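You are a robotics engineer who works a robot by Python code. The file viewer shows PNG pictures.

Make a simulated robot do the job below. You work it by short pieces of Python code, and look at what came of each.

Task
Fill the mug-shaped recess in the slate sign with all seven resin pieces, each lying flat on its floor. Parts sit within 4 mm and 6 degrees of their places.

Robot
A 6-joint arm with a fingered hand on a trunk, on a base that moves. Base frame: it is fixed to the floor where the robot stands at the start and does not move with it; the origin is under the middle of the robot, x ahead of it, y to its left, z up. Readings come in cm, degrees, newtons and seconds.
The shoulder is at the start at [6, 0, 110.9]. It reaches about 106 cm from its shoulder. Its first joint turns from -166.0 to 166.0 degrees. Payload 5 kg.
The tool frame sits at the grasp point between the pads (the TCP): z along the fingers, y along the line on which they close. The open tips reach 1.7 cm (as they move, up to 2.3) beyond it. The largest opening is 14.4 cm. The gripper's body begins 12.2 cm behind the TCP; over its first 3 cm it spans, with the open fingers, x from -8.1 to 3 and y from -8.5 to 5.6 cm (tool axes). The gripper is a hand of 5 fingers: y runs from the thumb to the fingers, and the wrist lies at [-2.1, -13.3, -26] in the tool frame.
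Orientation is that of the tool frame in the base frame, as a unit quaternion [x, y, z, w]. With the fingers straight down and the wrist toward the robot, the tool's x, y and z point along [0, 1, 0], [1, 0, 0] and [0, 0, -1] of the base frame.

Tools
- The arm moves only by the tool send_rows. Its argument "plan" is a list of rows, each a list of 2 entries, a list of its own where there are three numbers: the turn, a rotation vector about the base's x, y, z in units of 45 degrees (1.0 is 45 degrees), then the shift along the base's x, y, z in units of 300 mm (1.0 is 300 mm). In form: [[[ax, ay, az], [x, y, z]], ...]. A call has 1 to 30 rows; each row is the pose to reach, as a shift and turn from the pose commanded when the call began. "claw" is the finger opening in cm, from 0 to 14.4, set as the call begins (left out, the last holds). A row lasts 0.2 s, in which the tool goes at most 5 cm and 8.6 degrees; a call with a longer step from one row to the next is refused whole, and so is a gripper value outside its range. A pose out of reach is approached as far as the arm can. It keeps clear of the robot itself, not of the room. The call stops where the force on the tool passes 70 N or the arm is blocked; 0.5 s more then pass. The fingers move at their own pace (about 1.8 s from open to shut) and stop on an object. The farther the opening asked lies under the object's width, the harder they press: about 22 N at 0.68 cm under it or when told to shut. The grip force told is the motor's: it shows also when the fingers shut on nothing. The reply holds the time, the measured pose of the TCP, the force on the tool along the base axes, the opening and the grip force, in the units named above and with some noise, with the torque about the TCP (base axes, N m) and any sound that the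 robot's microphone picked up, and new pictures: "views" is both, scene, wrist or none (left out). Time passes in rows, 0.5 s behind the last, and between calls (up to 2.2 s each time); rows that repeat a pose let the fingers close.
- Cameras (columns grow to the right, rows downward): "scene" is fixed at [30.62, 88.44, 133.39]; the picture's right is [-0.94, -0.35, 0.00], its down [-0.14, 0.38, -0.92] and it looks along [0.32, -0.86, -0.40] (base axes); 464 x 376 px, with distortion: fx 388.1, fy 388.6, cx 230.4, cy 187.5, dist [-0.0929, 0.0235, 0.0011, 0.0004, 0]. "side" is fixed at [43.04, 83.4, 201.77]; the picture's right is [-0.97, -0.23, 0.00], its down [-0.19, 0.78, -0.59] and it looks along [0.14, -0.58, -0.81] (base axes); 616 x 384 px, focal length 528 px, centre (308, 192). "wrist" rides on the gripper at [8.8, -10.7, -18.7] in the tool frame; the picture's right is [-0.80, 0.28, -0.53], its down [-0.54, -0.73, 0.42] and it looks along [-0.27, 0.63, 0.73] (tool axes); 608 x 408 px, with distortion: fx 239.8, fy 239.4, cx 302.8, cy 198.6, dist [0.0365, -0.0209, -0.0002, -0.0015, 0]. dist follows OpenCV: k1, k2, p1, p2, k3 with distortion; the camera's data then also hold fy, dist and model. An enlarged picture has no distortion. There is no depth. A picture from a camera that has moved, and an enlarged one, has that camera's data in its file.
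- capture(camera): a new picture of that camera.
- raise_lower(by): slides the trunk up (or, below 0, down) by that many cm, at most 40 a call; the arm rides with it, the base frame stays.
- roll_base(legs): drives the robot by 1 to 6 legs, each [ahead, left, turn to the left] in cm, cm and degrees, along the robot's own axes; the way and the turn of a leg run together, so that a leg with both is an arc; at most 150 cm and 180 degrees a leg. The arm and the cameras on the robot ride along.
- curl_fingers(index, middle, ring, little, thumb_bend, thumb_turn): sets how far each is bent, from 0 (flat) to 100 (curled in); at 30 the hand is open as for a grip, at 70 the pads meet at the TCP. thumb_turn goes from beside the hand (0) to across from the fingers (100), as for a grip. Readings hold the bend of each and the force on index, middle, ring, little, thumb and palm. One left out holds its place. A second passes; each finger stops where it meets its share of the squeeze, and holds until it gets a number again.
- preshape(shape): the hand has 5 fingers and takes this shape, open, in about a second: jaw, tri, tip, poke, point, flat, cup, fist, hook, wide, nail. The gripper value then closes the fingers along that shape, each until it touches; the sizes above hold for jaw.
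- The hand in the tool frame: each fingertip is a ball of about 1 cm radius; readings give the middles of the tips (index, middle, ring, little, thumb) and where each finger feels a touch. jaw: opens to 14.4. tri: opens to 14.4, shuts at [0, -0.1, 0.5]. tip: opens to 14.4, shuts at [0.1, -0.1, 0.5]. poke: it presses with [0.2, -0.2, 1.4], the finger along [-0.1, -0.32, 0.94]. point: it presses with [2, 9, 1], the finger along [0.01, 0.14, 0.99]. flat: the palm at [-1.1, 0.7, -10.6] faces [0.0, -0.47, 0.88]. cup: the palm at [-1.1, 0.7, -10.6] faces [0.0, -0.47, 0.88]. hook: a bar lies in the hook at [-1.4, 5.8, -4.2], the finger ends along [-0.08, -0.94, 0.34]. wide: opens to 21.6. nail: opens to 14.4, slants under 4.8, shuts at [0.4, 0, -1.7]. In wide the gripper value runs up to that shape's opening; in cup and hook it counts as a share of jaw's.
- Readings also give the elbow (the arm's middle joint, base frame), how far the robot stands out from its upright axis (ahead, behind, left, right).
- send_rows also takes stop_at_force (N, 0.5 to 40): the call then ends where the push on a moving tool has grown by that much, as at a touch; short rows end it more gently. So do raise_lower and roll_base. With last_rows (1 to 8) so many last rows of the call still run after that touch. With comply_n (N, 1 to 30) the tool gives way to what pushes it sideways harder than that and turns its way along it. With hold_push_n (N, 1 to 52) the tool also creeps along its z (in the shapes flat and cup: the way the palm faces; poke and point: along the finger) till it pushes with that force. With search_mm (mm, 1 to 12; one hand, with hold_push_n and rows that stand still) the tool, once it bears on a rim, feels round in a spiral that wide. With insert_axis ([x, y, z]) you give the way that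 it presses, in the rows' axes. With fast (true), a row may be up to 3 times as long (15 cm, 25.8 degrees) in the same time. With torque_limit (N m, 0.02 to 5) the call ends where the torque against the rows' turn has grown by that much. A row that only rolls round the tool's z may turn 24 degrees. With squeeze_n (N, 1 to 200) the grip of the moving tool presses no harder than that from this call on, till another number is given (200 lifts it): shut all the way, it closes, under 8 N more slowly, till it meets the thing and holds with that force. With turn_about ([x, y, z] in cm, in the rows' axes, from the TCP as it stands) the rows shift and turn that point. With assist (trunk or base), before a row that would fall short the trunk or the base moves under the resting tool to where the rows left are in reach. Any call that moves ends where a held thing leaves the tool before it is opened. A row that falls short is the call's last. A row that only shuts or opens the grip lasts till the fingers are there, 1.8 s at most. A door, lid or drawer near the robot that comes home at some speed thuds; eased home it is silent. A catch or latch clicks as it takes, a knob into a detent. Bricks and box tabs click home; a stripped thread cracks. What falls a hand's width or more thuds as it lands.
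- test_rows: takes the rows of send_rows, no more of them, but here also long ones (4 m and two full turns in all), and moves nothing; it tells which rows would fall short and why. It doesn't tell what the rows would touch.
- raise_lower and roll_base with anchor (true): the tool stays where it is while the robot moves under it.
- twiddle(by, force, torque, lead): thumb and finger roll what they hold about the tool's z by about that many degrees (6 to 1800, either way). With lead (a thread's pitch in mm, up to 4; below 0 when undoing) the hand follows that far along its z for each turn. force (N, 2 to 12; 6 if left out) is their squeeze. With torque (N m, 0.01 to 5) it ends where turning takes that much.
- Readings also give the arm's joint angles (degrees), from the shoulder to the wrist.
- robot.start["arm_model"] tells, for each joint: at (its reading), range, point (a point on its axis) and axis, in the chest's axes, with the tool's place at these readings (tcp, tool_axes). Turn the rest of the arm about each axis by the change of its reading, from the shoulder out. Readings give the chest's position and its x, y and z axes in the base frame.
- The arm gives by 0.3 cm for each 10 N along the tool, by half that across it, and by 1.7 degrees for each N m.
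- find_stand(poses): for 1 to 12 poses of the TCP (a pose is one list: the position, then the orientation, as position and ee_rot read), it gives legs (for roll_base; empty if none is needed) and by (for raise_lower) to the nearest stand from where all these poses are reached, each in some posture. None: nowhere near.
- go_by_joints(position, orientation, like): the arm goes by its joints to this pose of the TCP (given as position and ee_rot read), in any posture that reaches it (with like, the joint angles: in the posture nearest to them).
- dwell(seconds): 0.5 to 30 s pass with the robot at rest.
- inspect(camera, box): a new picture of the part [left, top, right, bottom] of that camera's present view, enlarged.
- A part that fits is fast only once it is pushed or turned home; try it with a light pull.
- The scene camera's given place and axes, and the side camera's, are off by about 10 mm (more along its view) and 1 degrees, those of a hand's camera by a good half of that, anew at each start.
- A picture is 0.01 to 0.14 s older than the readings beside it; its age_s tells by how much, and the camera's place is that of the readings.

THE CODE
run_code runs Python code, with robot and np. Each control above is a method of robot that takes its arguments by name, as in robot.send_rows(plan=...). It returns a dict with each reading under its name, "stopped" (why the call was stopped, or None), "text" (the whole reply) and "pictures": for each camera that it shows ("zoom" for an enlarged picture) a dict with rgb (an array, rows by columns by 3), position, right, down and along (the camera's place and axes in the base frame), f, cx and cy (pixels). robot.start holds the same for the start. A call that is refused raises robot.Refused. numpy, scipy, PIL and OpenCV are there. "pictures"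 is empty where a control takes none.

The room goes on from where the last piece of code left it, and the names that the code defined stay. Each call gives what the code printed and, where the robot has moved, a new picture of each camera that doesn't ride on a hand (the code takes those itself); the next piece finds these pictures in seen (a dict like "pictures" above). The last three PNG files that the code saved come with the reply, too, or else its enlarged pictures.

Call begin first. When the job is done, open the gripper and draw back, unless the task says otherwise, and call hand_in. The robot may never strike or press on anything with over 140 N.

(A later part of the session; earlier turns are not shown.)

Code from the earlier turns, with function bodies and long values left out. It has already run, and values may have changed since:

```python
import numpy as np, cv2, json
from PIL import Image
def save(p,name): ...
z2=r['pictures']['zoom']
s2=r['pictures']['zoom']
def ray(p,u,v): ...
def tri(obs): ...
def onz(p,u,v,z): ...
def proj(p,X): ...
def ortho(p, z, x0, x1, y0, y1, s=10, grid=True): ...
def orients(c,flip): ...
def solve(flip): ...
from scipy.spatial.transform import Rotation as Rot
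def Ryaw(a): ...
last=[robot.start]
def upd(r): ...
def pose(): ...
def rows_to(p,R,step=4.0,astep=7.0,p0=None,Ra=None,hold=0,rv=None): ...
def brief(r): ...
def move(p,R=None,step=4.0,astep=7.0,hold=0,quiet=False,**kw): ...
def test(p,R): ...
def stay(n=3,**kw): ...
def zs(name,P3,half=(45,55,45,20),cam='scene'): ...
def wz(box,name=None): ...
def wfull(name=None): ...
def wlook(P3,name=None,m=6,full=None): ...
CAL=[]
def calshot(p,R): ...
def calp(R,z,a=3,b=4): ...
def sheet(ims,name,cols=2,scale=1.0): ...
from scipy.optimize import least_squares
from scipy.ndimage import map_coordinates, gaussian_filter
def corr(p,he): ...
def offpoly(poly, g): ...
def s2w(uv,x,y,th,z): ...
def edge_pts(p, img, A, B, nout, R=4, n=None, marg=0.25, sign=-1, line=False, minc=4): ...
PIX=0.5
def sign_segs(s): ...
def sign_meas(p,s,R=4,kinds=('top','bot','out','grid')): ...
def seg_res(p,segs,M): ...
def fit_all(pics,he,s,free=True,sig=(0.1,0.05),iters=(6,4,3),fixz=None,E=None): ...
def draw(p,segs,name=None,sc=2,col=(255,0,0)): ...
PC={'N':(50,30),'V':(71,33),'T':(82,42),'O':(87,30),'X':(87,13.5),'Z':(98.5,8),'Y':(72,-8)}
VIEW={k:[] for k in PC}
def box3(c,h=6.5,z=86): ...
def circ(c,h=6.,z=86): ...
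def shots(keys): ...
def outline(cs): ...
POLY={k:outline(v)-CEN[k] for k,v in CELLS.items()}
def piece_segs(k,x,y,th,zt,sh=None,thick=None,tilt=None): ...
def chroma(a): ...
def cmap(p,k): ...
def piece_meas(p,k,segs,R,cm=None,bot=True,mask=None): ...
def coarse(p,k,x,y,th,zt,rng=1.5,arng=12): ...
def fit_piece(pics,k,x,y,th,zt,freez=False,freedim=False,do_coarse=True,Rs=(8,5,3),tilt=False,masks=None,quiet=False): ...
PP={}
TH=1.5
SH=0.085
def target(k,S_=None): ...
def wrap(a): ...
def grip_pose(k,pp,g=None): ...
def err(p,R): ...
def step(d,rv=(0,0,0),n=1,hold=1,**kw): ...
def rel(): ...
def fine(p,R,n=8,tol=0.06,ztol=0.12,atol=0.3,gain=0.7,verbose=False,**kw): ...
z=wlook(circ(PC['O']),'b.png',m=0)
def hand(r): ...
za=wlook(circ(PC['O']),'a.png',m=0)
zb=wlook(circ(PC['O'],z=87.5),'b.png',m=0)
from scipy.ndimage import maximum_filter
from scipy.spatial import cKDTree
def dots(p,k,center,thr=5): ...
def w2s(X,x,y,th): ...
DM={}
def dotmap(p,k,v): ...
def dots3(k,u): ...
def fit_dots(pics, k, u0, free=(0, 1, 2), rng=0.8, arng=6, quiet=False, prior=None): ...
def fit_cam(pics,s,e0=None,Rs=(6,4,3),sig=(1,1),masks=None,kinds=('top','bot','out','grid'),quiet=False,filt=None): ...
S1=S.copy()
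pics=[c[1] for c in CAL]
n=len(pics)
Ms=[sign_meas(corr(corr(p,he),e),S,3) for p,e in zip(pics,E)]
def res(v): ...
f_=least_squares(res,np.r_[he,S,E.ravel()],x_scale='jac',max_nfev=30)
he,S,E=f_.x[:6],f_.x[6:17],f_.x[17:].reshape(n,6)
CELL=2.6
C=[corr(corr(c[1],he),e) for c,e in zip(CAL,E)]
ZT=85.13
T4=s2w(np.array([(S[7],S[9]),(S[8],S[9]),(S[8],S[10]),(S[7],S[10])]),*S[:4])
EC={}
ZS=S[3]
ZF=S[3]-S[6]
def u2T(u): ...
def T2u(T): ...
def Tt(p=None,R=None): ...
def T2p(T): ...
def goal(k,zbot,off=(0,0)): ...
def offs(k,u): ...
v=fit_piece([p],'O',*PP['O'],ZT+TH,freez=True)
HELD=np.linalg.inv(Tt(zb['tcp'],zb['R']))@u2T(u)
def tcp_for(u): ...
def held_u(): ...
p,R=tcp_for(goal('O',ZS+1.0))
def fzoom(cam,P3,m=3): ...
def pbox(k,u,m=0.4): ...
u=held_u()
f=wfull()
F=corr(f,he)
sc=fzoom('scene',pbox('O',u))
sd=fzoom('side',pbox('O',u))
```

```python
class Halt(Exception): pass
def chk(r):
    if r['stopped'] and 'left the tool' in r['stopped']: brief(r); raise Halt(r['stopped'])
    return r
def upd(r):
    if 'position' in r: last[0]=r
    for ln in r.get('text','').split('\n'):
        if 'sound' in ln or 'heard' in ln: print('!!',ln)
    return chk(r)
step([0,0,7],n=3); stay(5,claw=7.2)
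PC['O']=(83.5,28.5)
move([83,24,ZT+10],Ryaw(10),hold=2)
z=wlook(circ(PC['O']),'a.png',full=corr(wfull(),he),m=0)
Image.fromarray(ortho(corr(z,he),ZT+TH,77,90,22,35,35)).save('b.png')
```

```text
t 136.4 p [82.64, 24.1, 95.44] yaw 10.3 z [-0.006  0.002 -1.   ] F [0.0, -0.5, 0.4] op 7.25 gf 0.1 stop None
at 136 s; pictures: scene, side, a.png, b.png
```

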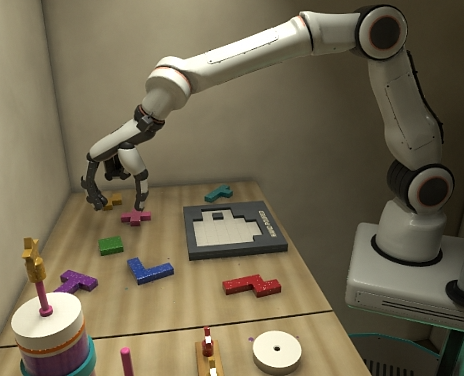

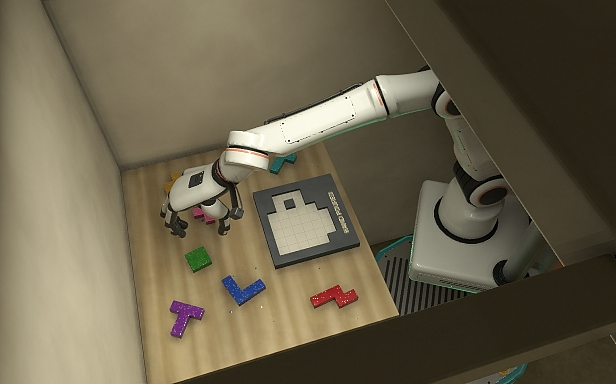

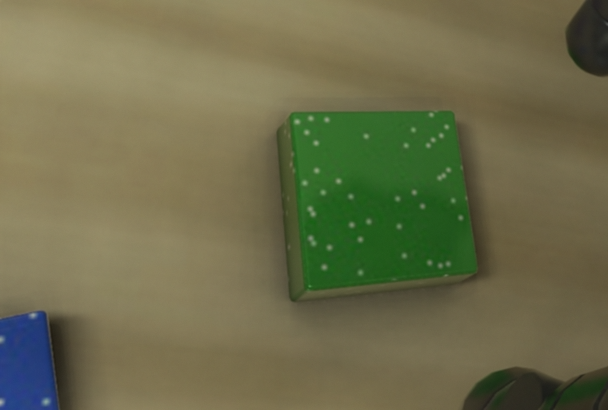

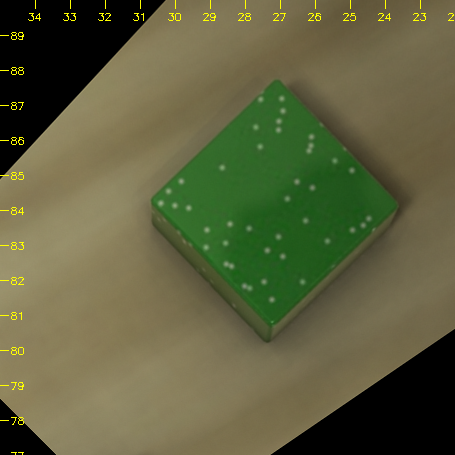

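```python
u=fit_dots([corr(z,he)],'O',[84.2,27.1,-46,ZT+TH]); PP['O']=u[:3]
def descend(xy,a,ztouch,f=2,R=None):
    R=R or Ryaw(a)
    move([*xy,ztouch+2.6],R,step=2); fine([*xy,ztouch+2.6],R,tol=0.1,ztol=0.3)
    r=step([0,0,-1.8],n=4,hold=0,stop_at_force=3)
    if r['stopped']: brief(r); hand(r); raise Halt('early touch')
    r=step([0,0,-1.3],n=13,hold=0,stop_at_force=f); brief(r); hand(r); return r
def inhand(k,u0=None,name=None,quiet=False,rng=0.8):
    global HELD
    u0=held_u() if u0 is None else u0
    z=wlook(pbox(k,u0,0.3),name,full=corr(wfull(),he),m=2)
    u=fit_dots([corr(z,he)],k,u0,free=range(6),quiet=quiet,rng=rng); HELD=np.linalg.inv(Tt())@u2T(u)
    return u,z
def showheld(H0):
    print('   held',HELD[:3,3].round(3),'rot',Rot.from_matrix(HELD[:3,:3]@H0[:3,:3].T).as_rotvec(degrees=True).round(2),'op',last[0]['opening'],'gf',last[0]['gripper_force'],last[0]['finger forces'])
xy,a=grip_pose('O',PP['O']); descend(xy,a,86.82)
r=stay(8,claw=0,squeeze_n=6); brief(r); hand(r)
u,_=inhand('O',np.r_[PP['O'],ZT+TH,0,0]); H0=HELD.copy(); showheld(H0)
step([0,0,0.6],n=2); inhand('O',quiet=True); showheld(H0)
for i in range(5):
    upd(robot.dwell(seconds=2)); inhand('O',quiet=True); showheld(H0)
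hand(last[0])
```

```text
O dots [ 84.171  27.109 -46.175  86.63    0.      0.   ] n [38] of 43 med 0.35
t 138.0 p [84.33, 26.95, 89.0] yaw 43.6 z [ 0.003  0.003 -1.   ] F [0.6, -0.2, 0.8] op 7.25 gf 0.0 stop None
fine 5 [-0.049  0.059 -0.14 ] [-0.24 -0.27  0.13]
t 145.5 p [84.5, 27.13, 86.66] yaw 43.7 z [-0.002  0.005 -1.   ] F [-1.4, 0.1, 1.3] op 7.25 gf 0.0 stop stopped in row 13: the force on the tool changed by as much as was asked; the commanded pose now lies on the row's line, as far along as the tool got
  op 7.25 ff [0.0, 1.0, 0.0, 0.1, 0.1, 0.0] tips [[1.21, 4.61, 0.47], [-1.21, 4.62, 0.53], [-0.03, -4.8, 0.36]] touch [None, [-1.83, 4.4, 1.69], None, None, None]
t 147.6 p [84.49, 27.14, 86.69] yaw 43.7 z [-0.006  0.002 -1.   ] F [-0.4, 0.3, 2.0] op 4.66 gf 6.8 stop None
  op 4.66 ff [2.9, 3.4, 0.0, 0.0, 8.2, 0.0] tips [[1.23, 3.14, 0.59], [-1.17, 3.27, 0.53], [0.05, -3.69, 0.44]] touch [[1.15, 2.3, 0.66], [-1.22, 2.3, 0.43], None, None, [0.02, -3.0, 0.76]]
O dots [ 84.059  26.998 -46.345  86.715  -0.002  -0.003] n [35] of 43 med 0.03
   held [ 0.195 -0.409 -0.023] rot [0. 0. 0.] op 4.66 gf 6.8 [2.9, 3.4, 0.0, 0.0, 8.2, 0.0]
   held [ 0.206 -0.374 -0.006] rot [-0.31  0.21  0.36] op 4.58 gf 6.3 [2.7, 3.3, 0.0, 0.0, 5.9, 0.0]
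   held [ 0.208 -0.376 -0.009] rot [-0.29  0.22  0.36] op 4.58 gf 6.4 [2.7, 3.2, 0.0, 0.0, 5.9, 0.0]
   held [ 0.187 -0.372  0.024] rot [-0.33 -0.22 -0.78] op 4.43 gf 6.4 [2.7, 3.6, 0.0, 0.0, 6.4, 0.1]
   held [ 0.25  -0.354 -0.015] rot [ 0.56 -0.26  0.5 ] op 4.63 gf 6.3 [2.8, 3.1, 0.0, 0.0, 5.9, 0.0]
   held [ 0.237 -0.363 -0.009] rot [ 0.39 -0.26  0.32] op 4.62 gf 6.1 [2.8, 3.1, 0.1, 0.0, 5.7, 0.0]
   held [ 0.239 -0.362 -0.008] rot [ 0.39 -0.25  0.31] op 4.62 gf 5.7 [2.7, 3.1, 0.0, 0.0, 5.6, 0.0]
  op 4.62 ff [2.7, 3.1, 0.0, 0.0, 5.6, 0.0] tips [[1.29, 3.11, 0.63], [-1.2, 3.05, 0.59], [-0.02, -3.65, 0.38]] touch [[1.27, 2.28, 0.56], [-1.18, 2.32, 0.47], None, None, [0.02, -2.8, 0.38]]
at 159 s; pictures: scene, side, 281_zoom.png, 284_zoom.png, 287_zoom.png
```

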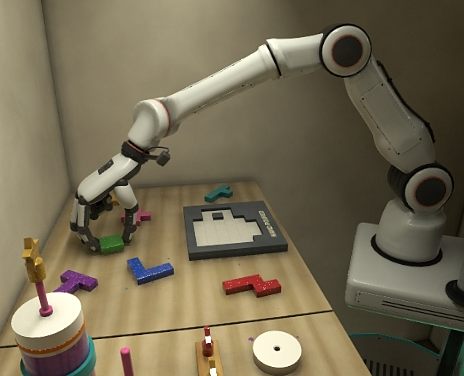

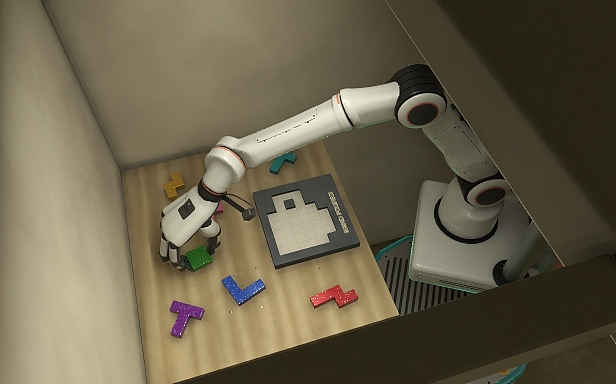

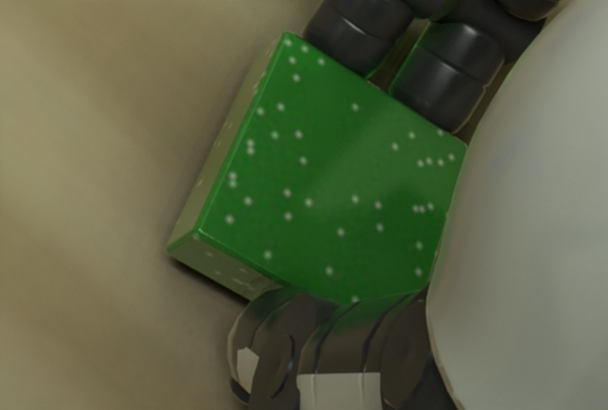

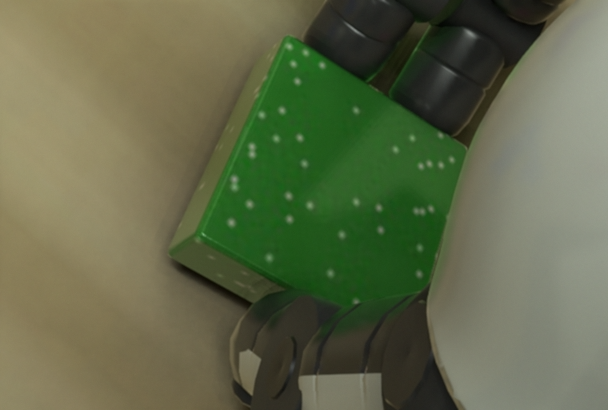

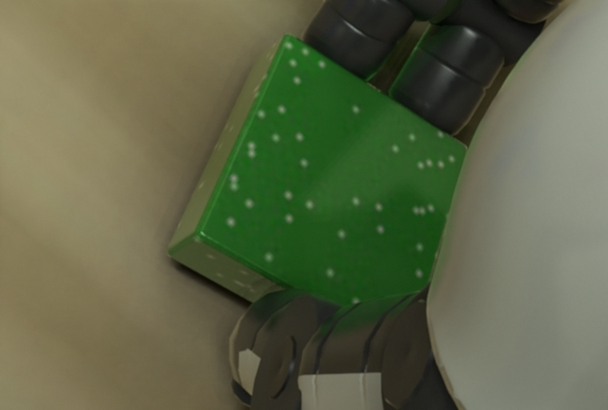

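```python
def rep(tag): 
    inhand('O',quiet=True); print(tag,end=''); showheld(H0)
try:
    step([0,0,0.3],n=1); rep('up')
    for n in (8,4,2):
        step([-2,-5,0],n=n); rep('go %d'%n)
        step([2,5,0],n=n); rep('back %d'%n)
    step([0,0,0],rv=[0,0,-14],n=4); rep('turn')
    step([0,0,0],rv=[0,0,14],n=4); rep('turn')
except Halt as e: print(e)
```

```text
up   held [ 0.145 -0.406 -0.084] rot [ 0.45 -0.23  0.35] op 4.62 gf 6.0 [2.7, 3.1, 0.0, 0.0, 5.8, 0.0]
go 8   held [ 0.27  -0.415  0.063] rot [-0.08 -0.95 -0.2 ] op 4.62 gf 6.2 [2.1, 3.8, 0.0, 0.1, 6.0, 0.0]
back 8   held [ 0.228 -0.503 -0.046] rot [-0.26 -0.45 -0.2 ] op 4.63 gf 5.9 [2.9, 3.0, 0.1, 0.1, 6.0, 0.0]
go 4   held [ 0.262 -0.44  -0.02 ] rot [-0.27 -0.15 -0.27] op 4.63 gf 6.5 [2.9, 3.0, 0.0, 0.0, 6.0, 0.0]
back 4   held [ 0.21  -0.383 -0.114] rot [-0.24 -0.21 -0.35] op 4.62 gf 6.3 [3.0, 3.0, 0.0, 0.0, 5.9, 0.1]
go 2   held [ 0.298 -0.232  0.049] rot [-0.46 -1.29 -0.22] op 4.48 gf 5.9 [3.1, 3.0, 0.0, 0.0, 6.0, 0.1]
back 2   held [ 0.088 -0.506  0.095] rot [-0.33 -1.42 -0.4 ] op 4.44 gf 6.5 [3.0, 2.9, 0.1, 0.0, 6.1, 0.1]
turn   held [ 0.183 -0.465  0.12 ] rot [-0.08 -1.36 -0.27] op 4.44 gf 6.2 [3.3, 2.9, 0.1, 0.1, 6.2, 0.0]
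turn   held [ 0.111 -0.43   0.127] rot [-0.52 -1.24  0.74] op 4.44 gf 5.3 [3.1, 2.8, 0.0, 0.0, 5.9, 0.0]
at 170 s; pictures: scene, side, 309_zoom.png, 312_zoom.png, 315_zoom.png
```

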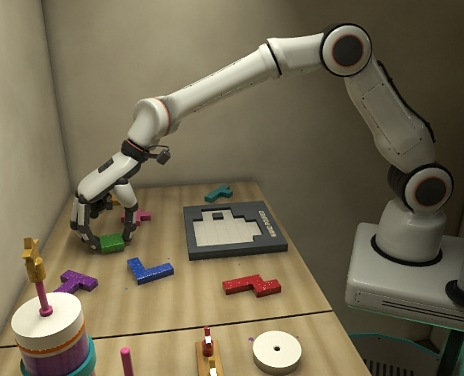

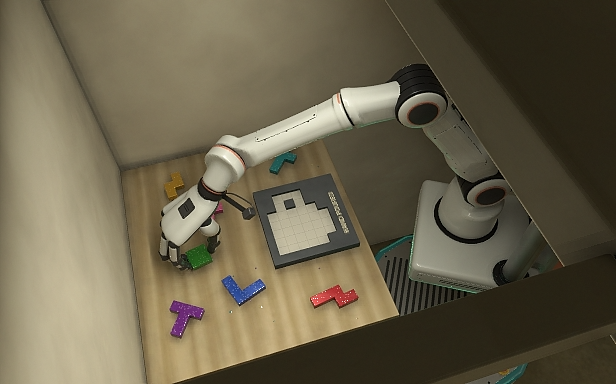

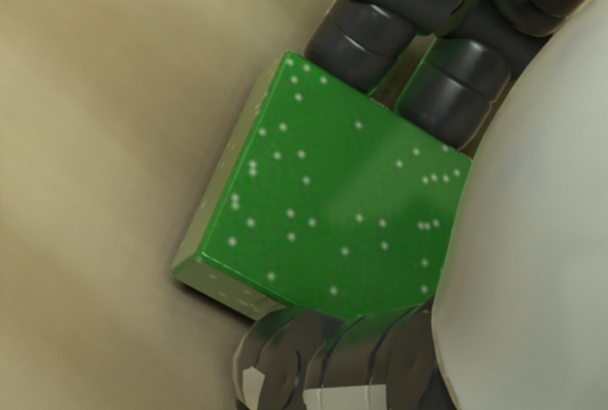

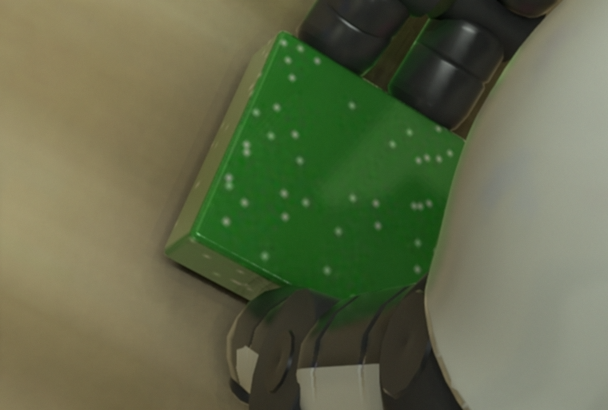

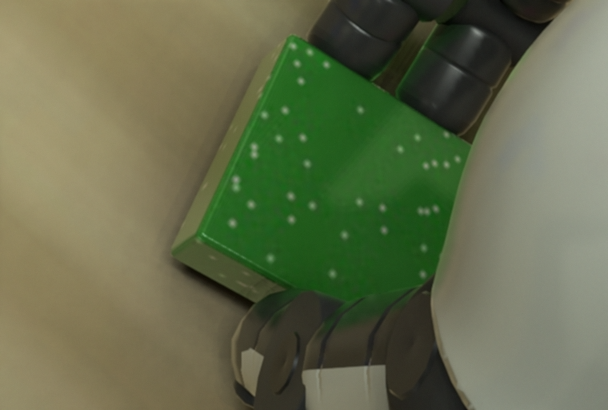

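```python
def Tc(p):
    T=np.eye(4); T[:3,:3]=Rot.from_matrix(np.stack([p['right'],p['down'],p['along']],1)).as_matrix(); T[:3,3]=p['position']; return T
L=[np.linalg.inv(Tt(c[0]['tcp'],c[0]['R']))@Tc(c[0]) for c in CAL]
for T in L: print(T[:3,3].round(3),Rot.from_matrix(T[:3,:3]).as_rotvec(degrees=True).round(2))
MOUNT=np.eye(4); MOUNT[:3,3]=np.mean([T[:3,3] for T in L],0); MOUNT[:3,:3]=Rot.from_matrix([T[:3,:3] for T in L]).mean().as_matrix()
def Ttool(z): return Tc(z)@np.linalg.inv(MOUNT)
def inhand(k,u0=None,name=None,quiet=False,rng=0.8):
    global HELD
    u0=held_u() if u0 is None else u0
    z=wlook(pbox(k,u0,0.3),name,full=corr(wfull(),he),m=2)
    u=fit_dots([corr(z,he)],k,u0,free=range(6),quiet=quiet,rng=rng); HELD=np.linalg.inv(Ttool(z))@u2T(u)
    return u,z
u,z=inhand('O'); print(Ttool(z)[:3,3],pose()[0],z['age_s'])
r=step([0,0,-1.5],n=15,hold=0,stop_at_force=2); brief(r); hand(r)
r=stay(5,claw=6.5); hand(r)
r=step([0,0,-0.5],n=5,hold=0,stop_at_force=2); brief(r); hand(r)
r=stay(8,claw=0,squeeze_n=12); brief(r); hand(r)
u,_=inhand('O',np.r_[u[:3],ZT+TH,0,0]); H0=HELD.copy(); showheld(H0)
try:
    step([0,0,0.9],n=3); rep('up')
    for n in (8,4,2,2):
        step([-2,-5,0],n=n); rep('go %d'%n)
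        step([2,5,0],n=n); rep('back %d'%n)
except Halt as e: print(e)
zs('c.png',[*u[:2],ZT+2],half=(30,30,30,18));
```

```text
[  8.663 -10.717 -18.897] [-34.9   45.9  142.29]
[  8.646 -10.837 -18.914] [-34.95  46.01 142.29]
[  8.627 -10.718 -18.772] [-34.75  45.93 142.25]
[  8.694 -10.905 -18.672] [-35.04  46.13 142.13]
[  8.617 -10.86  -18.825] [-34.86  45.96 142.17]
[  8.79  -10.813 -18.787] [-35.04  46.11 142.2 ]
[  8.695 -10.611 -18.764] [-35.12  45.86 142.22]
O dots [ 83.89   26.85  -46.841  87.475   0.022  -0.011] n [35] of 43 med 0.03
[84.29715318 27.00511641 87.48379028] [84.28 27.07 87.6 ] 0.048
t 173.0 p [84.35, 27.1, 86.78] yaw 43.7 z [-0.003  0.003 -1.   ] F [-0.5, -0.6, 1.6] op 4.31 gf 5.6 stop stopped in row 11: the force on the tool changed by as much as was asked; the commanded pose now lies on the row's line, as far along as the tool got
  op 4.31 ff [3.3, 2.5, 0.0, 0.0, 6.4, 0.0] tips [[1.17, 3.08, 0.71], [-1.29, 3.14, 0.63], [0.03, -3.65, 0.46]] touch [[1.15, 2.28, 0.58], [-1.29, 2.25, 0.59], None, None, [-0.01, -2.87, 0.62]]
  op 6.51 ff [0.1, 0.3, 0.0, 0.1, 0.0, 0.1] tips [[1.3, 4.3, 0.53], [-1.36, 4.2, 0.5], [0.0, -4.36, 0.37]] touch None
t 176.4 p [84.3, 27.04, 86.72] yaw 43.7 z [-0.002  0.005 -1.   ] F [-0.2, 0.4, 1.6] op 6.56 gf 0.0 stop stopped in row 3: the force on the tool changed by as much as was asked; the commanded pose now lies on the row's line, as far along as the tool got
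  op 6.56 ff [0.2, 0.5, 0.0, 0.0, 0.0, 0.0] tips [[1.3, 4.3, 0.53], [-1.28, 4.28, 0.66], [0.0, -4.36, 0.37]] touch [None, [-1.86, 3.98, 1.68], None, None, None]
t 178.7 p [84.21, 27.01, 86.79] yaw 43.7 z [-0.003  0.008 -1.   ] F [-0.9, 0.0, 0.4] op 4.57 gf 11.6 stop None
  op 4.57 ff [6.8, 5.1, 0.1, 0.0, 12.4, 0.1] tips [[1.3, 3.06, 0.72], [-1.2, 3.15, 0.49], [0.0, -3.63, 0.34]] touch [[1.26, 2.3, 0.54], [-1.09, 2.26, 0.57], None, None, [-0.02, -2.92, 0.53]]
O dots [ 83.957  26.857 -45.576  86.856   0.001  -0.009] n [35] of 43 med 0.04
   held [ 0.089 -0.349 -0.071] rot [0. 0. 0.] op 4.57 gf 11.6 [6.8, 5.1, 0.1, 0.0, 12.4, 0.1]
up   held [ 0.097 -0.343 -0.065] rot [ 0.03 -0.31  0.19] op 4.57 gf 12.0 [6.4, 5.1, 0.0, 0.0, 11.6, 0.1]
go 8   held [ 0.098 -0.343 -0.063] rot [ 0.04 -0.32  0.19] op 4.57 gf 11.8 [6.5, 5.1, 0.0, 0.0, 11.5, 0.0]
back 8   held [ 0.097 -0.341 -0.062] rot [ 0.04 -0.34  0.21] op 4.57 gf 12.0 [6.3, 5.1, 0.1, 0.0, 11.5, 0.1]
go 4   held [ 0.097 -0.343 -0.061] rot [ 0.06 -0.33  0.2 ] op 4.57 gf 12.3 [6.4, 5.0, 0.0, 0.1, 11.5, 0.1]
back 4   held [ 0.098 -0.342 -0.061] rot [ 0.06 -0.34  0.21] op 4.57 gf 11.9 [6.4, 5.3, 0.0, 0.0, 11.4, 0.0]
go 2   held [ 0.147 -0.363 -0.06 ] rot [-0.02 -0.36  1.7 ] op 4.58 gf 12.1 [7.0, 4.9, 0.1, 0.1, 11.8, 0.0]
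back 2   held [ 0.095 -0.359 -0.063] rot [ 0.05 -0.32  0.76] op 4.59 gf 11.4 [6.3, 5.6, 0.0, 0.1, 12.2, 0.0]
go 2   held [ 0.091 -0.359 -0.064] rot [ 0.06 -0.28  0.72] op 4.59 gf 12.3 [6.5, 5.6, 0.0, 0.0, 12.1, 0.0]
back 2   held [ 0.091 -0.36  -0.066] rot [ 0.08 -0.3   0.72] op 4.59 gf 12.1 [6.6, 5.5, 0.1, 0.0, 12.1, 0.1]
at 190 s; pictures: scene, side, c.png
```

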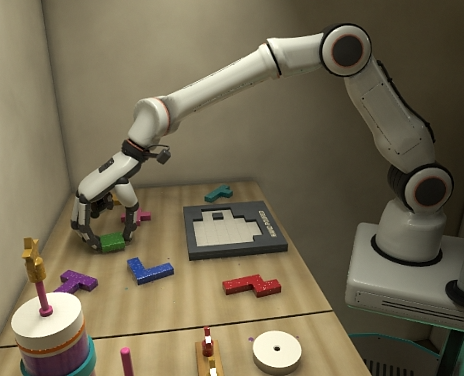

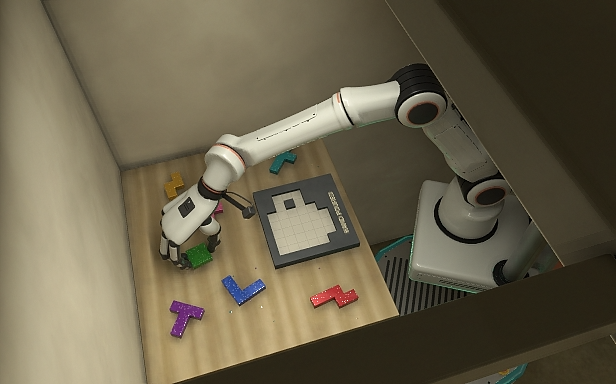

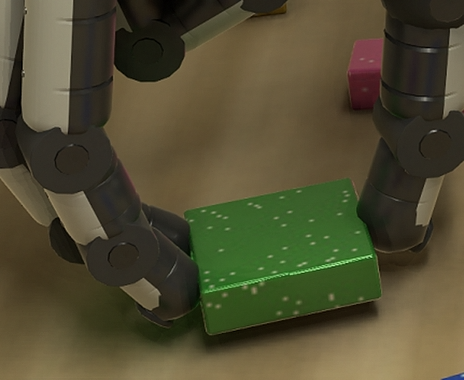

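```python
def carry(p,R,**kw): return move(p,R,step=1.2,astep=3,**kw)
step([0,0,3.5],n=5)
p,R=tcp_for(goal('O',ZS+2)); carry(p,R,hold=1); hand(last[0])
p,R=tcp_for(goal('O',ZS+0.7)); move(p,R,step=0.5,hold=1,stop_at_force=3)
u=held_u(); f=wfull(); F=corr(f,he)
wide=wlook(T4,'a.png',full=F,m=4); near=wlook(pbox('O',u),'b.png',full=F,m=4)
sc=fzoom('scene',pbox('O',u)); sd=fzoom('side',pbox('O',u)); sheet([sc['rgb'],sd['rgb']],'c.png')
print(offs('O',u))
e=fit_cam([corr(wide,he),corr(near,he)],S,sig=(0.3,0.2))
N_=corr(corr(near,he),e)
u1=fit_dots([N_],'O',u,free=range(6)); print(offs('O',u1))
u2=fit_dots([N_,sc,sd],'O',u1,free=range(6)); print(offs('O',u2))
u3=fit_dots([sd,sc],'O',u1,free=range(4)); print(offs('O',u3))
```

```text
t 198.0 p [57.76, 9.02, 90.78] yaw 30.5 z [-0.001  0.019 -1.   ] F [-0.2, -0.3, 0.2] op 4.44 gf 12.4 stop None
  op 4.44 ff [6.2, 4.9, 0.1, 0.1, 11.1, 0.0] tips [[1.31, 2.96, 0.6], [-1.26, 3.1, 0.54], [-0.02, -3.76, 0.39]] touch [[1.37, 2.32, 0.57], [-1.33, 2.27, 0.47], None, None, [-0.09, -2.76, 0.42]]
t 199.1 p [57.82, 9.05, 89.39] yaw 30.4 z [-0.004  0.021 -1.   ] F [0.6, -1.0, -0.2] op 4.44 gf 11.7 stop None
du -0.1 dv -2.1 mm, dth 0.17, bottom over floor 14.1 mm, slopes -0.0 0.2 deg
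cam [ 0.177 -0.135  0.103  0.139  0.089  0.033] n 393 med 0.12
O dots [ 57.414   8.895 -59.228  89.484   0.008   0.01 ] n [34] of 43 med 0.04
du 0.1 dv -1.4 mm, dth 0.50, bottom over floor 14.4 mm, slopes 0.4 0.6 deg
O dots [ 57.408   8.892 -59.284  89.493   0.005   0.008] n [35, 36, 37] of 43 med 0.34
du 0.1 dv -1.3 mm, dth 0.44, bottom over floor 14.4 mm, slopes 0.3 0.4 deg
O dots [ 57.422   8.833 -59.264  89.423   0.008   0.01 ] n [37, 36] of 43 med 0.20
du 0.7 dv -1.1 mm, dth 0.46, bottom over floor 13.7 mm, slopes 0.4 0.6 deg
at 199 s; pictures: scene, side, a.png, b.png, c.png
```

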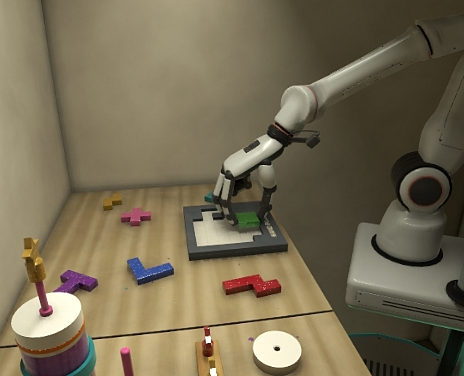

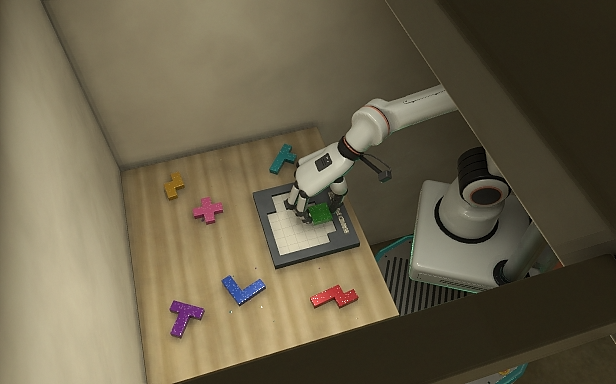

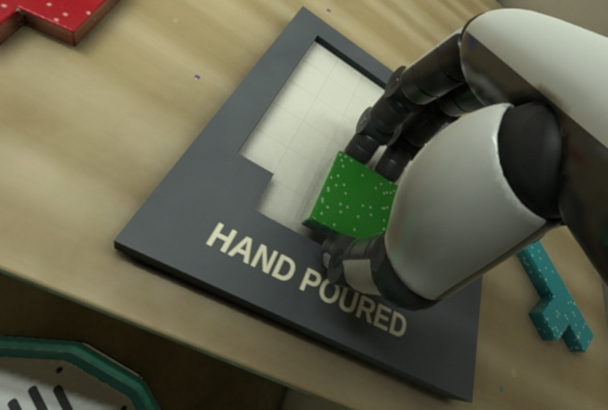

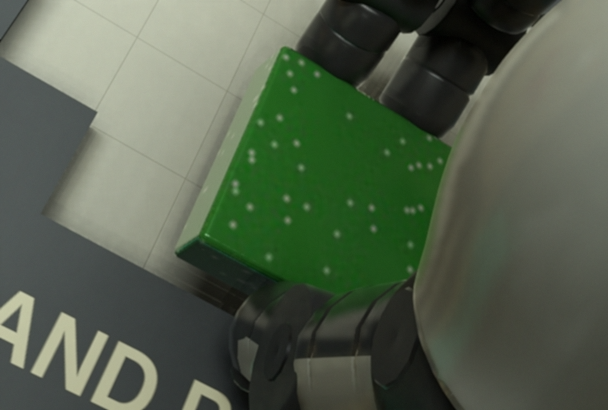

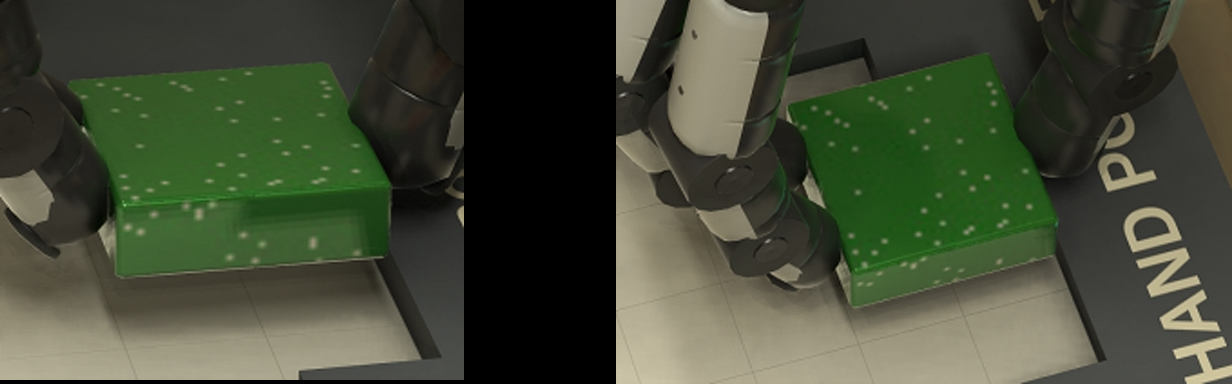

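```python
def fit_multi(pics,k,u0,free=range(6),scale=True,quiet=False):
    u=np.r_[u0[:6],1.]; Ds=[dots(p,k,u[[0,1,3]]) for p in pics]; free=list(free)+([6] if scale else [])
    def X3(v):
        X=s2w(DM[k]*v[6],*v[:4]); X[:,2]+=(X[:,0]-v[0])*v[4]+(X[:,1]-v[1])*v[5]; return X
    Ms=[]
    for p,D in zip(pics,Ds):
        if len(D)<3: Ms.append((np.zeros(len(DM[k]),bool),np.zeros((0,2)))); continue
        sc=p['f']/np.dot(u[[0,1,3]]-p['position'],p['along']); q=proj(p,X3(u))
        df=(D[:,None]-q[None]).reshape(-1,2); df=df[np.linalg.norm(df,axis=1)<0.3*sc]
        if len(df)<3: Ms.append((np.zeros(len(DM[k]),bool),np.zeros((0,2)))); continue
        w=np.exp(-((df[:,None]-df[None])**2).sum(-1)/max(0.03*sc,0.8)**2).sum(1); sh=df[w.argmax()]
        dd,ii=cKDTree(D).query(q+sh); ok=dd<max(0.045*sc,1.2)
        if ok.sum()<5: ok[:]=False
        Ms.append((ok,D[ii[ok]]))
    def res(w,each=False):
        v=u.copy(); v[free]=w; X=X3(v); L=[(proj(p,X[ok])-m) for p,(ok,m) in zip(pics,Ms) if len(m)]
        return L if each else np.r_[np.concatenate(L).ravel(),(v[6]-1)/0.01]
    f=least_squares(res,u[free],loss='cauchy',f_scale=1.0); u[free]=f.x
    if not quiet: print('  multi n',[len(m) for ok,m in Ms],'scale %.4f'%u[6],'bias',[np.median(l,0).round(2).tolist() for l in res(f.x,True)])
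    return u
LAST={}
def measure(k,u=None,pic=True,held=True,settle=True,rng=0.8):
    global HELD
    if settle: upd(robot.dwell(seconds=0.5))
    u=held_u() if u is None else u; F=corr(wfull(),he)
    wide=wlook(T4,full=F,m=4); near=wlook(pbox(k,u),full=F,m=4)
    sc=fzoom('scene',pbox(k,u)); sd=fzoom('side',pbox(k,u))
    e=fit_cam([corr(wide,he),corr(near,he)],S,sig=(0.3,0.2),Rs=(5,3,2),quiet=True); N_=corr(corr(near,he),e)
    u1=fit_dots([N_],k,u,free=range(6),quiet=True,rng=rng)
    u2=fit_multi([N_,sc,sd],k,u1)
    print('  wrist',offs(k,u1),'e',e.round(2)); print('  ALL  ',offs(k,u2))
    try: print('  fixed',offs(k,fit_multi([sc,sd],k,u2,free=range(4),scale=False,quiet=True)))
    except Exception as ex: print('  fixed: none')
    if held: HELD=np.linalg.inv(Tt())@u2T(u2)
    LAST.update(wide=corr(corr(wide,he),e),near=N_,sc=sc,sd=sd,u=u2[:6],scale=u2[6],e=e)
    if pic: sheet([wide['rgb'],near['rgb'],sc['rgb'],sd['rgb']],'m.png')
    return u2[:6]
Uw=np.r_[s2w(np.array([1.,0]),0,0,S[2],0)[0]]; Vw=np.r_[s2w(np.array([0,1.]),0,0,S[2],0)[0]]
u=measure('O')
for d in (Vw*0.05,Vw*0.05,-Uw*0.05):
    step(d); print('step',d.round(3)); u=measure('O')
```

```text
multi n [35, 36, 37] scale 1.0037 bias [[-0.26, 0.65], [-0.07, -0.93], [-0.38, 0.86]]
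  wrist du 0.2 dv -1.4 mm, dth 0.51, bottom over floor 14.4 mm, slopes 0.4 0.5 deg e [ 0.16 -0.18  0.11  0.16  0.09  0.04]
  ALL   du 0.2 dv -1.3 mm, dth 0.42, bottom over floor 14.2 mm, slopes 0.2 0.5 deg
  fixed du 0.7 dv -1.2 mm, dth 0.37, bottom over floor 13.8 mm, slopes 0.2 0.5 deg
step [-0.043 -0.025  0.   ]
  multi n [35, 36, 37] scale 1.0029 bias [[-0.28, 0.54], [0.02, -1.1], [-0.56, 0.78]]
  wrist du 0.2 dv -1.4 mm, dth 0.53, bottom over floor 14.4 mm, slopes 0.4 0.6 deg e [ 0.17 -0.2   0.11  0.17  0.09  0.04]
  ALL   du 0.3 dv -1.4 mm, dth 0.44, bottom over floor 14.2 mm, slopes 0.2 0.5 deg
  fixed du 0.7 dv -1.2 mm, dth 0.39, bottom over floor 13.7 mm, slopes 0.2 0.5 deg
step [-0.043 -0.025  0.   ]
  multi n [35, 35, 37] scale 1.0036 bias [[-0.47, 0.5], [-0.08, -0.73], [-0.42, 0.42]]
  wrist du 0.8 dv -0.9 mm, dth 1.13, bottom over floor 13.9 mm, slopes -0.3 1.1 deg e [ 0.11 -0.16  0.05  0.1   0.06 -0.06]
  ALL   du 0.8 dv -0.9 mm, dth 1.02, bottom over floor 13.6 mm, slopes -0.5 1.0 deg
  fixed du 1.1 dv -0.7 mm, dth 0.99, bottom over floor 13.4 mm, slopes -0.5 1.0 deg
step [-0.025  0.043 -0.   ]
  multi n [35, 35, 37] scale 1.0042 bias [[-0.28, 0.63], [-0.12, -1.01], [-0.31, 0.61]]
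  wrist du 0.2 dv -0.3 mm, dth 1.14, bottom over floor 13.4 mm, slopes -0.3 1.1 deg e [ 0.06 -0.07  0.08  0.07  0.06 -0.07]
  ALL   du 0.3 dv -0.3 mm, dth 1.03, bottom over floor 13.1 mm, slopes -0.6 1.1 deg
  fixed du 0.7 dv -0.1 mm, dth 0.98, bottom over floor 12.7 mm, slopes -0.6 1.1 deg
at 203 s; pictures: scene, side, m.png
```

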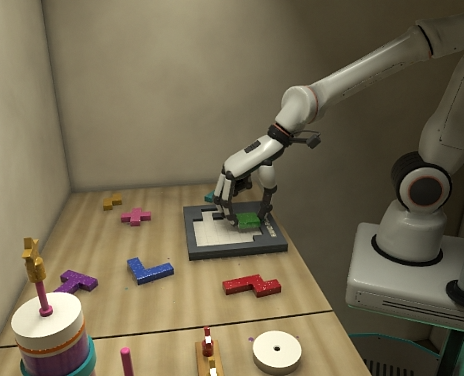

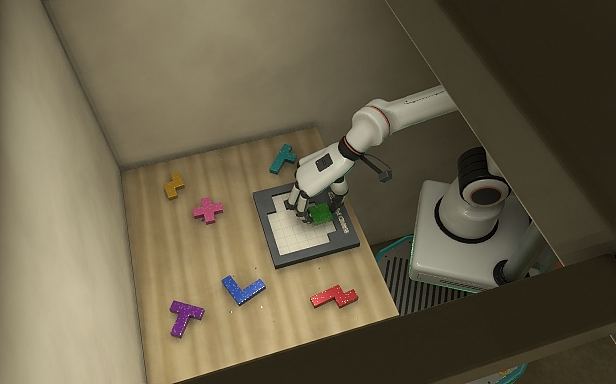

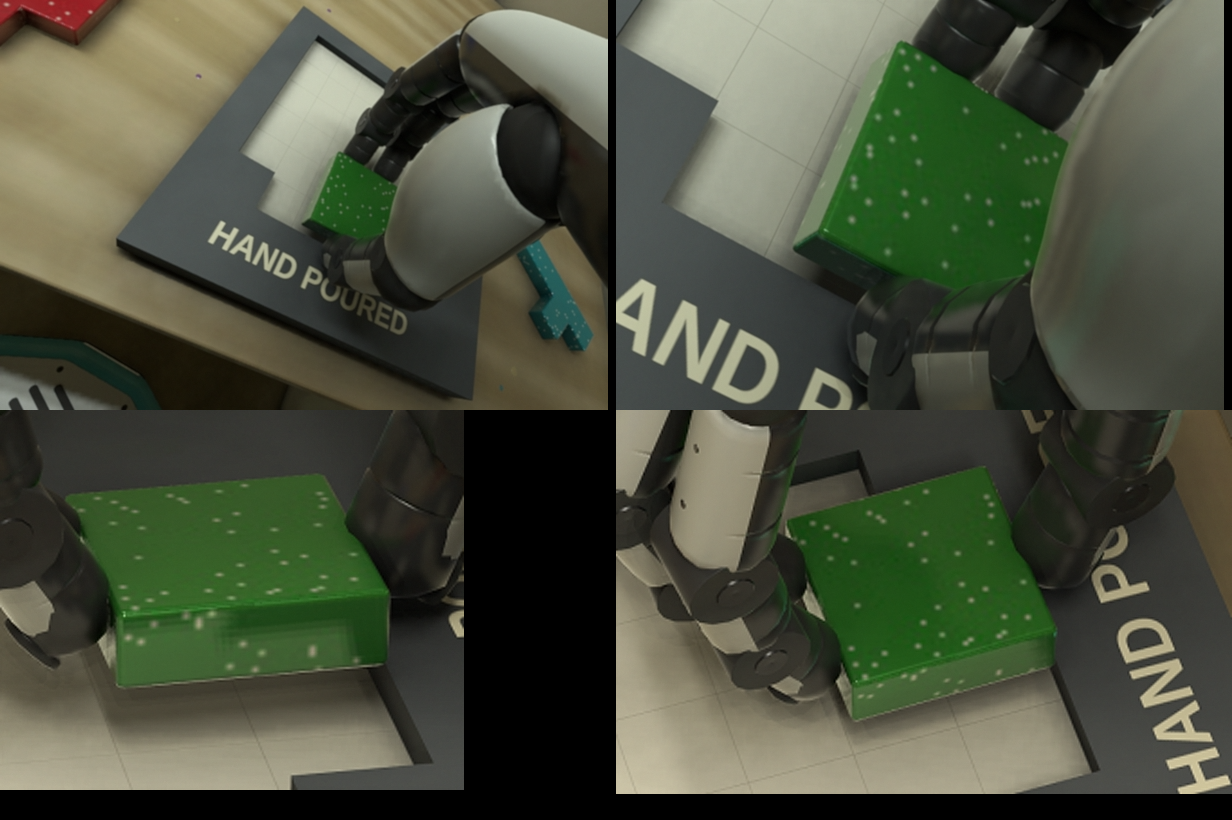

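```python
def correct(k,u,zb,off=(0,0),gain=1.0,level=True,**kw):
    g=goal(k,ZF+zb,off)
    if not level: g[4:]=u[4:]
    Tg=u2T(g); Tu=u2T(u); rv=Rot.from_matrix(Tg[:3,:3]@Tu[:3,:3].T).as_rotvec(degrees=True)*gain
    arm=pose()[0]-Tu[:3,3]; d=(Tg[:3,3]-Tu[:3,3])*gain+Rot.from_rotvec(rv,degrees=True).apply(arm)-arm
    n=int(max(1,np.ceil(np.linalg.norm(d)/0.15),np.ceil(np.linalg.norm(rv)/1.0)))
    kw.setdefault('stop_at_force',2.5)
    r=step(d,rv,n=min(n,29),hold=0,**kw)
    print('move',(d*10).round(1),rv.round(2),'F',r['ft_force'],'ff',r['finger forces'],'STOP' if r['stopped'] else ''); return r
def good(k,u,off=(0,0),tol=0.035,atol=0.35):
    t=target(k); d=w2s(np.array([[u[0],u[1]]]),*t)[0]-off
    return abs(d).max()<tol and abs(wrap(u[2]-t[2]))<atol
off=(-0.03,-0.04)
correct('O',u,0.9,off); u=measure('O')
correct('O',u,0.75,off); u=measure('O'); hand(last[0])
```

```text
move [-0.2  0.5 -4.1] [-1.08 -0.56 -1.03] F [-0.1, 0.3, 0.7] ff [6.6, 4.2, 0.1, 0.1, 10.8, 0.0] 
  multi n [34, 35, 37] scale 1.0025 bias [[-0.25, 0.51], [0.11, -1.0], [-0.85, 0.83]]
  wrist du 0.4 dv -0.4 mm, dth 0.08, bottom over floor 10.1 mm, slopes 0.0 -0.2 deg e [ 0.09 -0.22  0.07  0.13 -0.04 -0.04]
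  ALL   du 0.6 dv -0.5 mm, dth -0.00, bottom over floor 9.8 mm, slopes -0.1 -0.2 deg
  fixed du 1.0 dv -0.3 mm, dth -0.04, bottom over floor 9.3 mm, slopes -0.1 -0.2 deg
move [-0.5  0.7 -2.2] [ 0.23 -0.1   0.  ] F [-0.9, 0.5, 1.0] ff [6.7, 4.9, 0.1, 0.1, 13.3, 0.0] STOP
  multi n [35, 35, 37] scale 1.0022 bias [[-0.26, 0.51], [0.1, -1.0], [-0.9, 0.78]]
  wrist du 0.3 dv -0.5 mm, dth -0.28, bottom over floor 9.3 mm, slopes -0.1 -0.3 deg e [-0.02 -0.31  0.08  0.02  0.16 -0.06]
  ALL   du 0.4 dv -0.5 mm, dth -0.35, bottom over floor 9.0 mm, slopes -0.1 -0.4 deg
  fixed du 0.8 dv -0.3 mm, dth -0.39, bottom over floor 8.6 mm, slopes -0.1 -0.4 deg
  op 4.43 ff [7.0, 5.4, 0.0, 0.1, 14.1, 0.0] tips [[1.31, 2.96, 0.6], [-1.15, 3.08, 0.56], [0.0, -3.63, 0.42]] touch [[1.3, 2.3, 0.58], [-1.24, 2.24, 0.53], None, None, [0.05, -2.99, 0.64]]
at 206 s; pictures: scene, side, m.png
```

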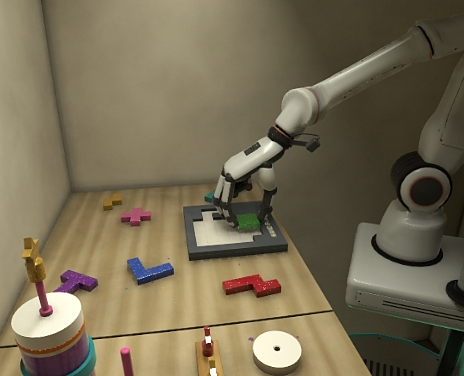

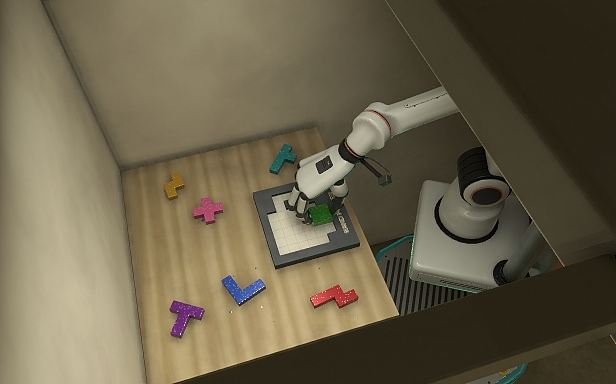

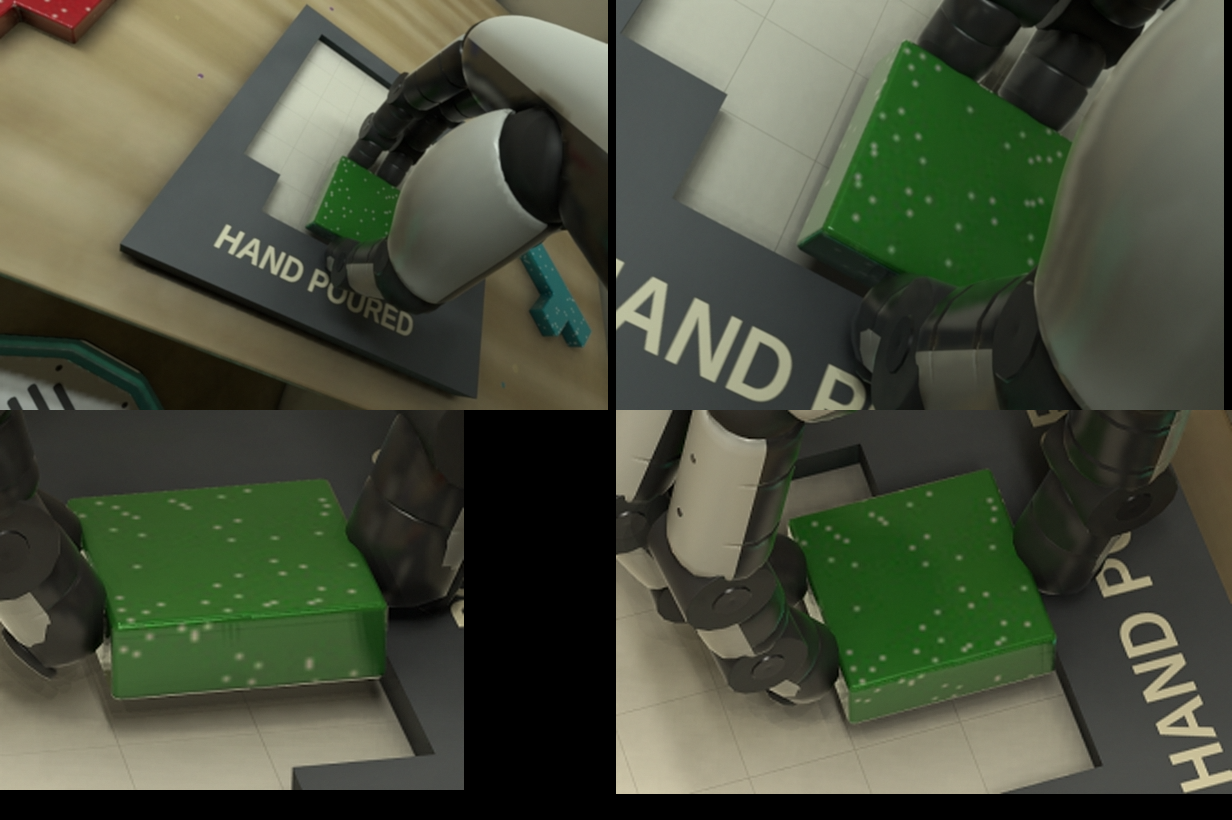

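```python
correct('O',u,0.96,off); u=measure('O')
if not good('O',u,off,tol=0.05): correct('O',u,0.96,off,gain=0.7); u=measure('O')
r=stay(4,claw=0,squeeze_n=4); hand(r); u=measure('O')
```

```text
move [-0.4  0.6  0.6] [ 0.4  -0.13  0.35] F [0.3, -0.2, 0.2] ff [6.7, 5.1, 0.0, 0.1, 12.3, 0.0] 
  multi n [34, 35, 37] scale 1.0023 bias [[-0.32, 0.51], [0.08, -0.86], [-0.87, 0.6]]
  wrist du -0.3 dv -1.0 mm, dth -0.25, bottom over floor 9.7 mm, slopes 0.3 0.3 deg e [ 0.09 -0.21  0.04  0.04  0.22 -0.02]
  ALL   du -0.2 dv -1.0 mm, dth -0.33, bottom over floor 9.4 mm, slopes 0.2 0.2 deg
  fixed du 0.1 dv -0.8 mm, dth -0.35, bottom over floor 9.1 mm, slopes 0.2 0.2 deg
move [-0.4 -0.1  0.1] [-0.12  0.12  0.23] F [-0.5, 0.8, 1.0] ff [6.8, 5.0, 0.1, 0.1, 13.3, 0.0] 
  multi n [35, 34, 38] scale 1.0023 bias [[-0.18, 0.47], [0.14, -0.98], [-0.79, 0.85]]
  wrist du -0.9 dv -0.4 mm, dth 0.14, bottom over floor 9.6 mm, slopes 0.2 0.2 deg e [ 0.01 -0.24  0.03  0.04  0.17 -0.09]
  ALL   du -0.8 dv -0.5 mm, dth 0.09, bottom over floor 9.3 mm, slopes 0.0 0.2 deg
  fixed du -0.3 dv -0.3 mm, dth 0.04, bottom over floor 8.9 mm, slopes 0.0 0.2 deg
  op 4.51 ff [3.4, 1.8, 0.1, 0.1, 7.2, 0.0] tips [[1.22, 3.08, 0.65], [-1.32, 3.18, 0.55], [0.01, -3.64, 0.49]] touch [[1.3, 2.33, 0.55], [-1.32, 2.21, 0.48], None, None, [0.15, -3.18, 0.8]]
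  multi n [35, 35, 37] scale 1.0020 bias [[-0.24, 0.5], [0.09, -0.77], [-0.82, 0.92]]
  wrist du -1.0 dv -0.4 mm, dth -0.35, bottom over floor 9.5 mm, slopes 0.7 -0.4 deg e [ 0.02 -0.24  0.04  0.03  0.18 -0.08]
  ALL   du -0.9 dv -0.4 mm, dth -0.42, bottom over floor 9.2 mm, slopes 0.6 -0.5 deg
  fixed du -0.4 dv -0.2 mm, dth -0.42, bottom over floor 8.8 mm, slopes 0.6 -0.5 deg
at 209 s; pictures: scene, side, m.png
```

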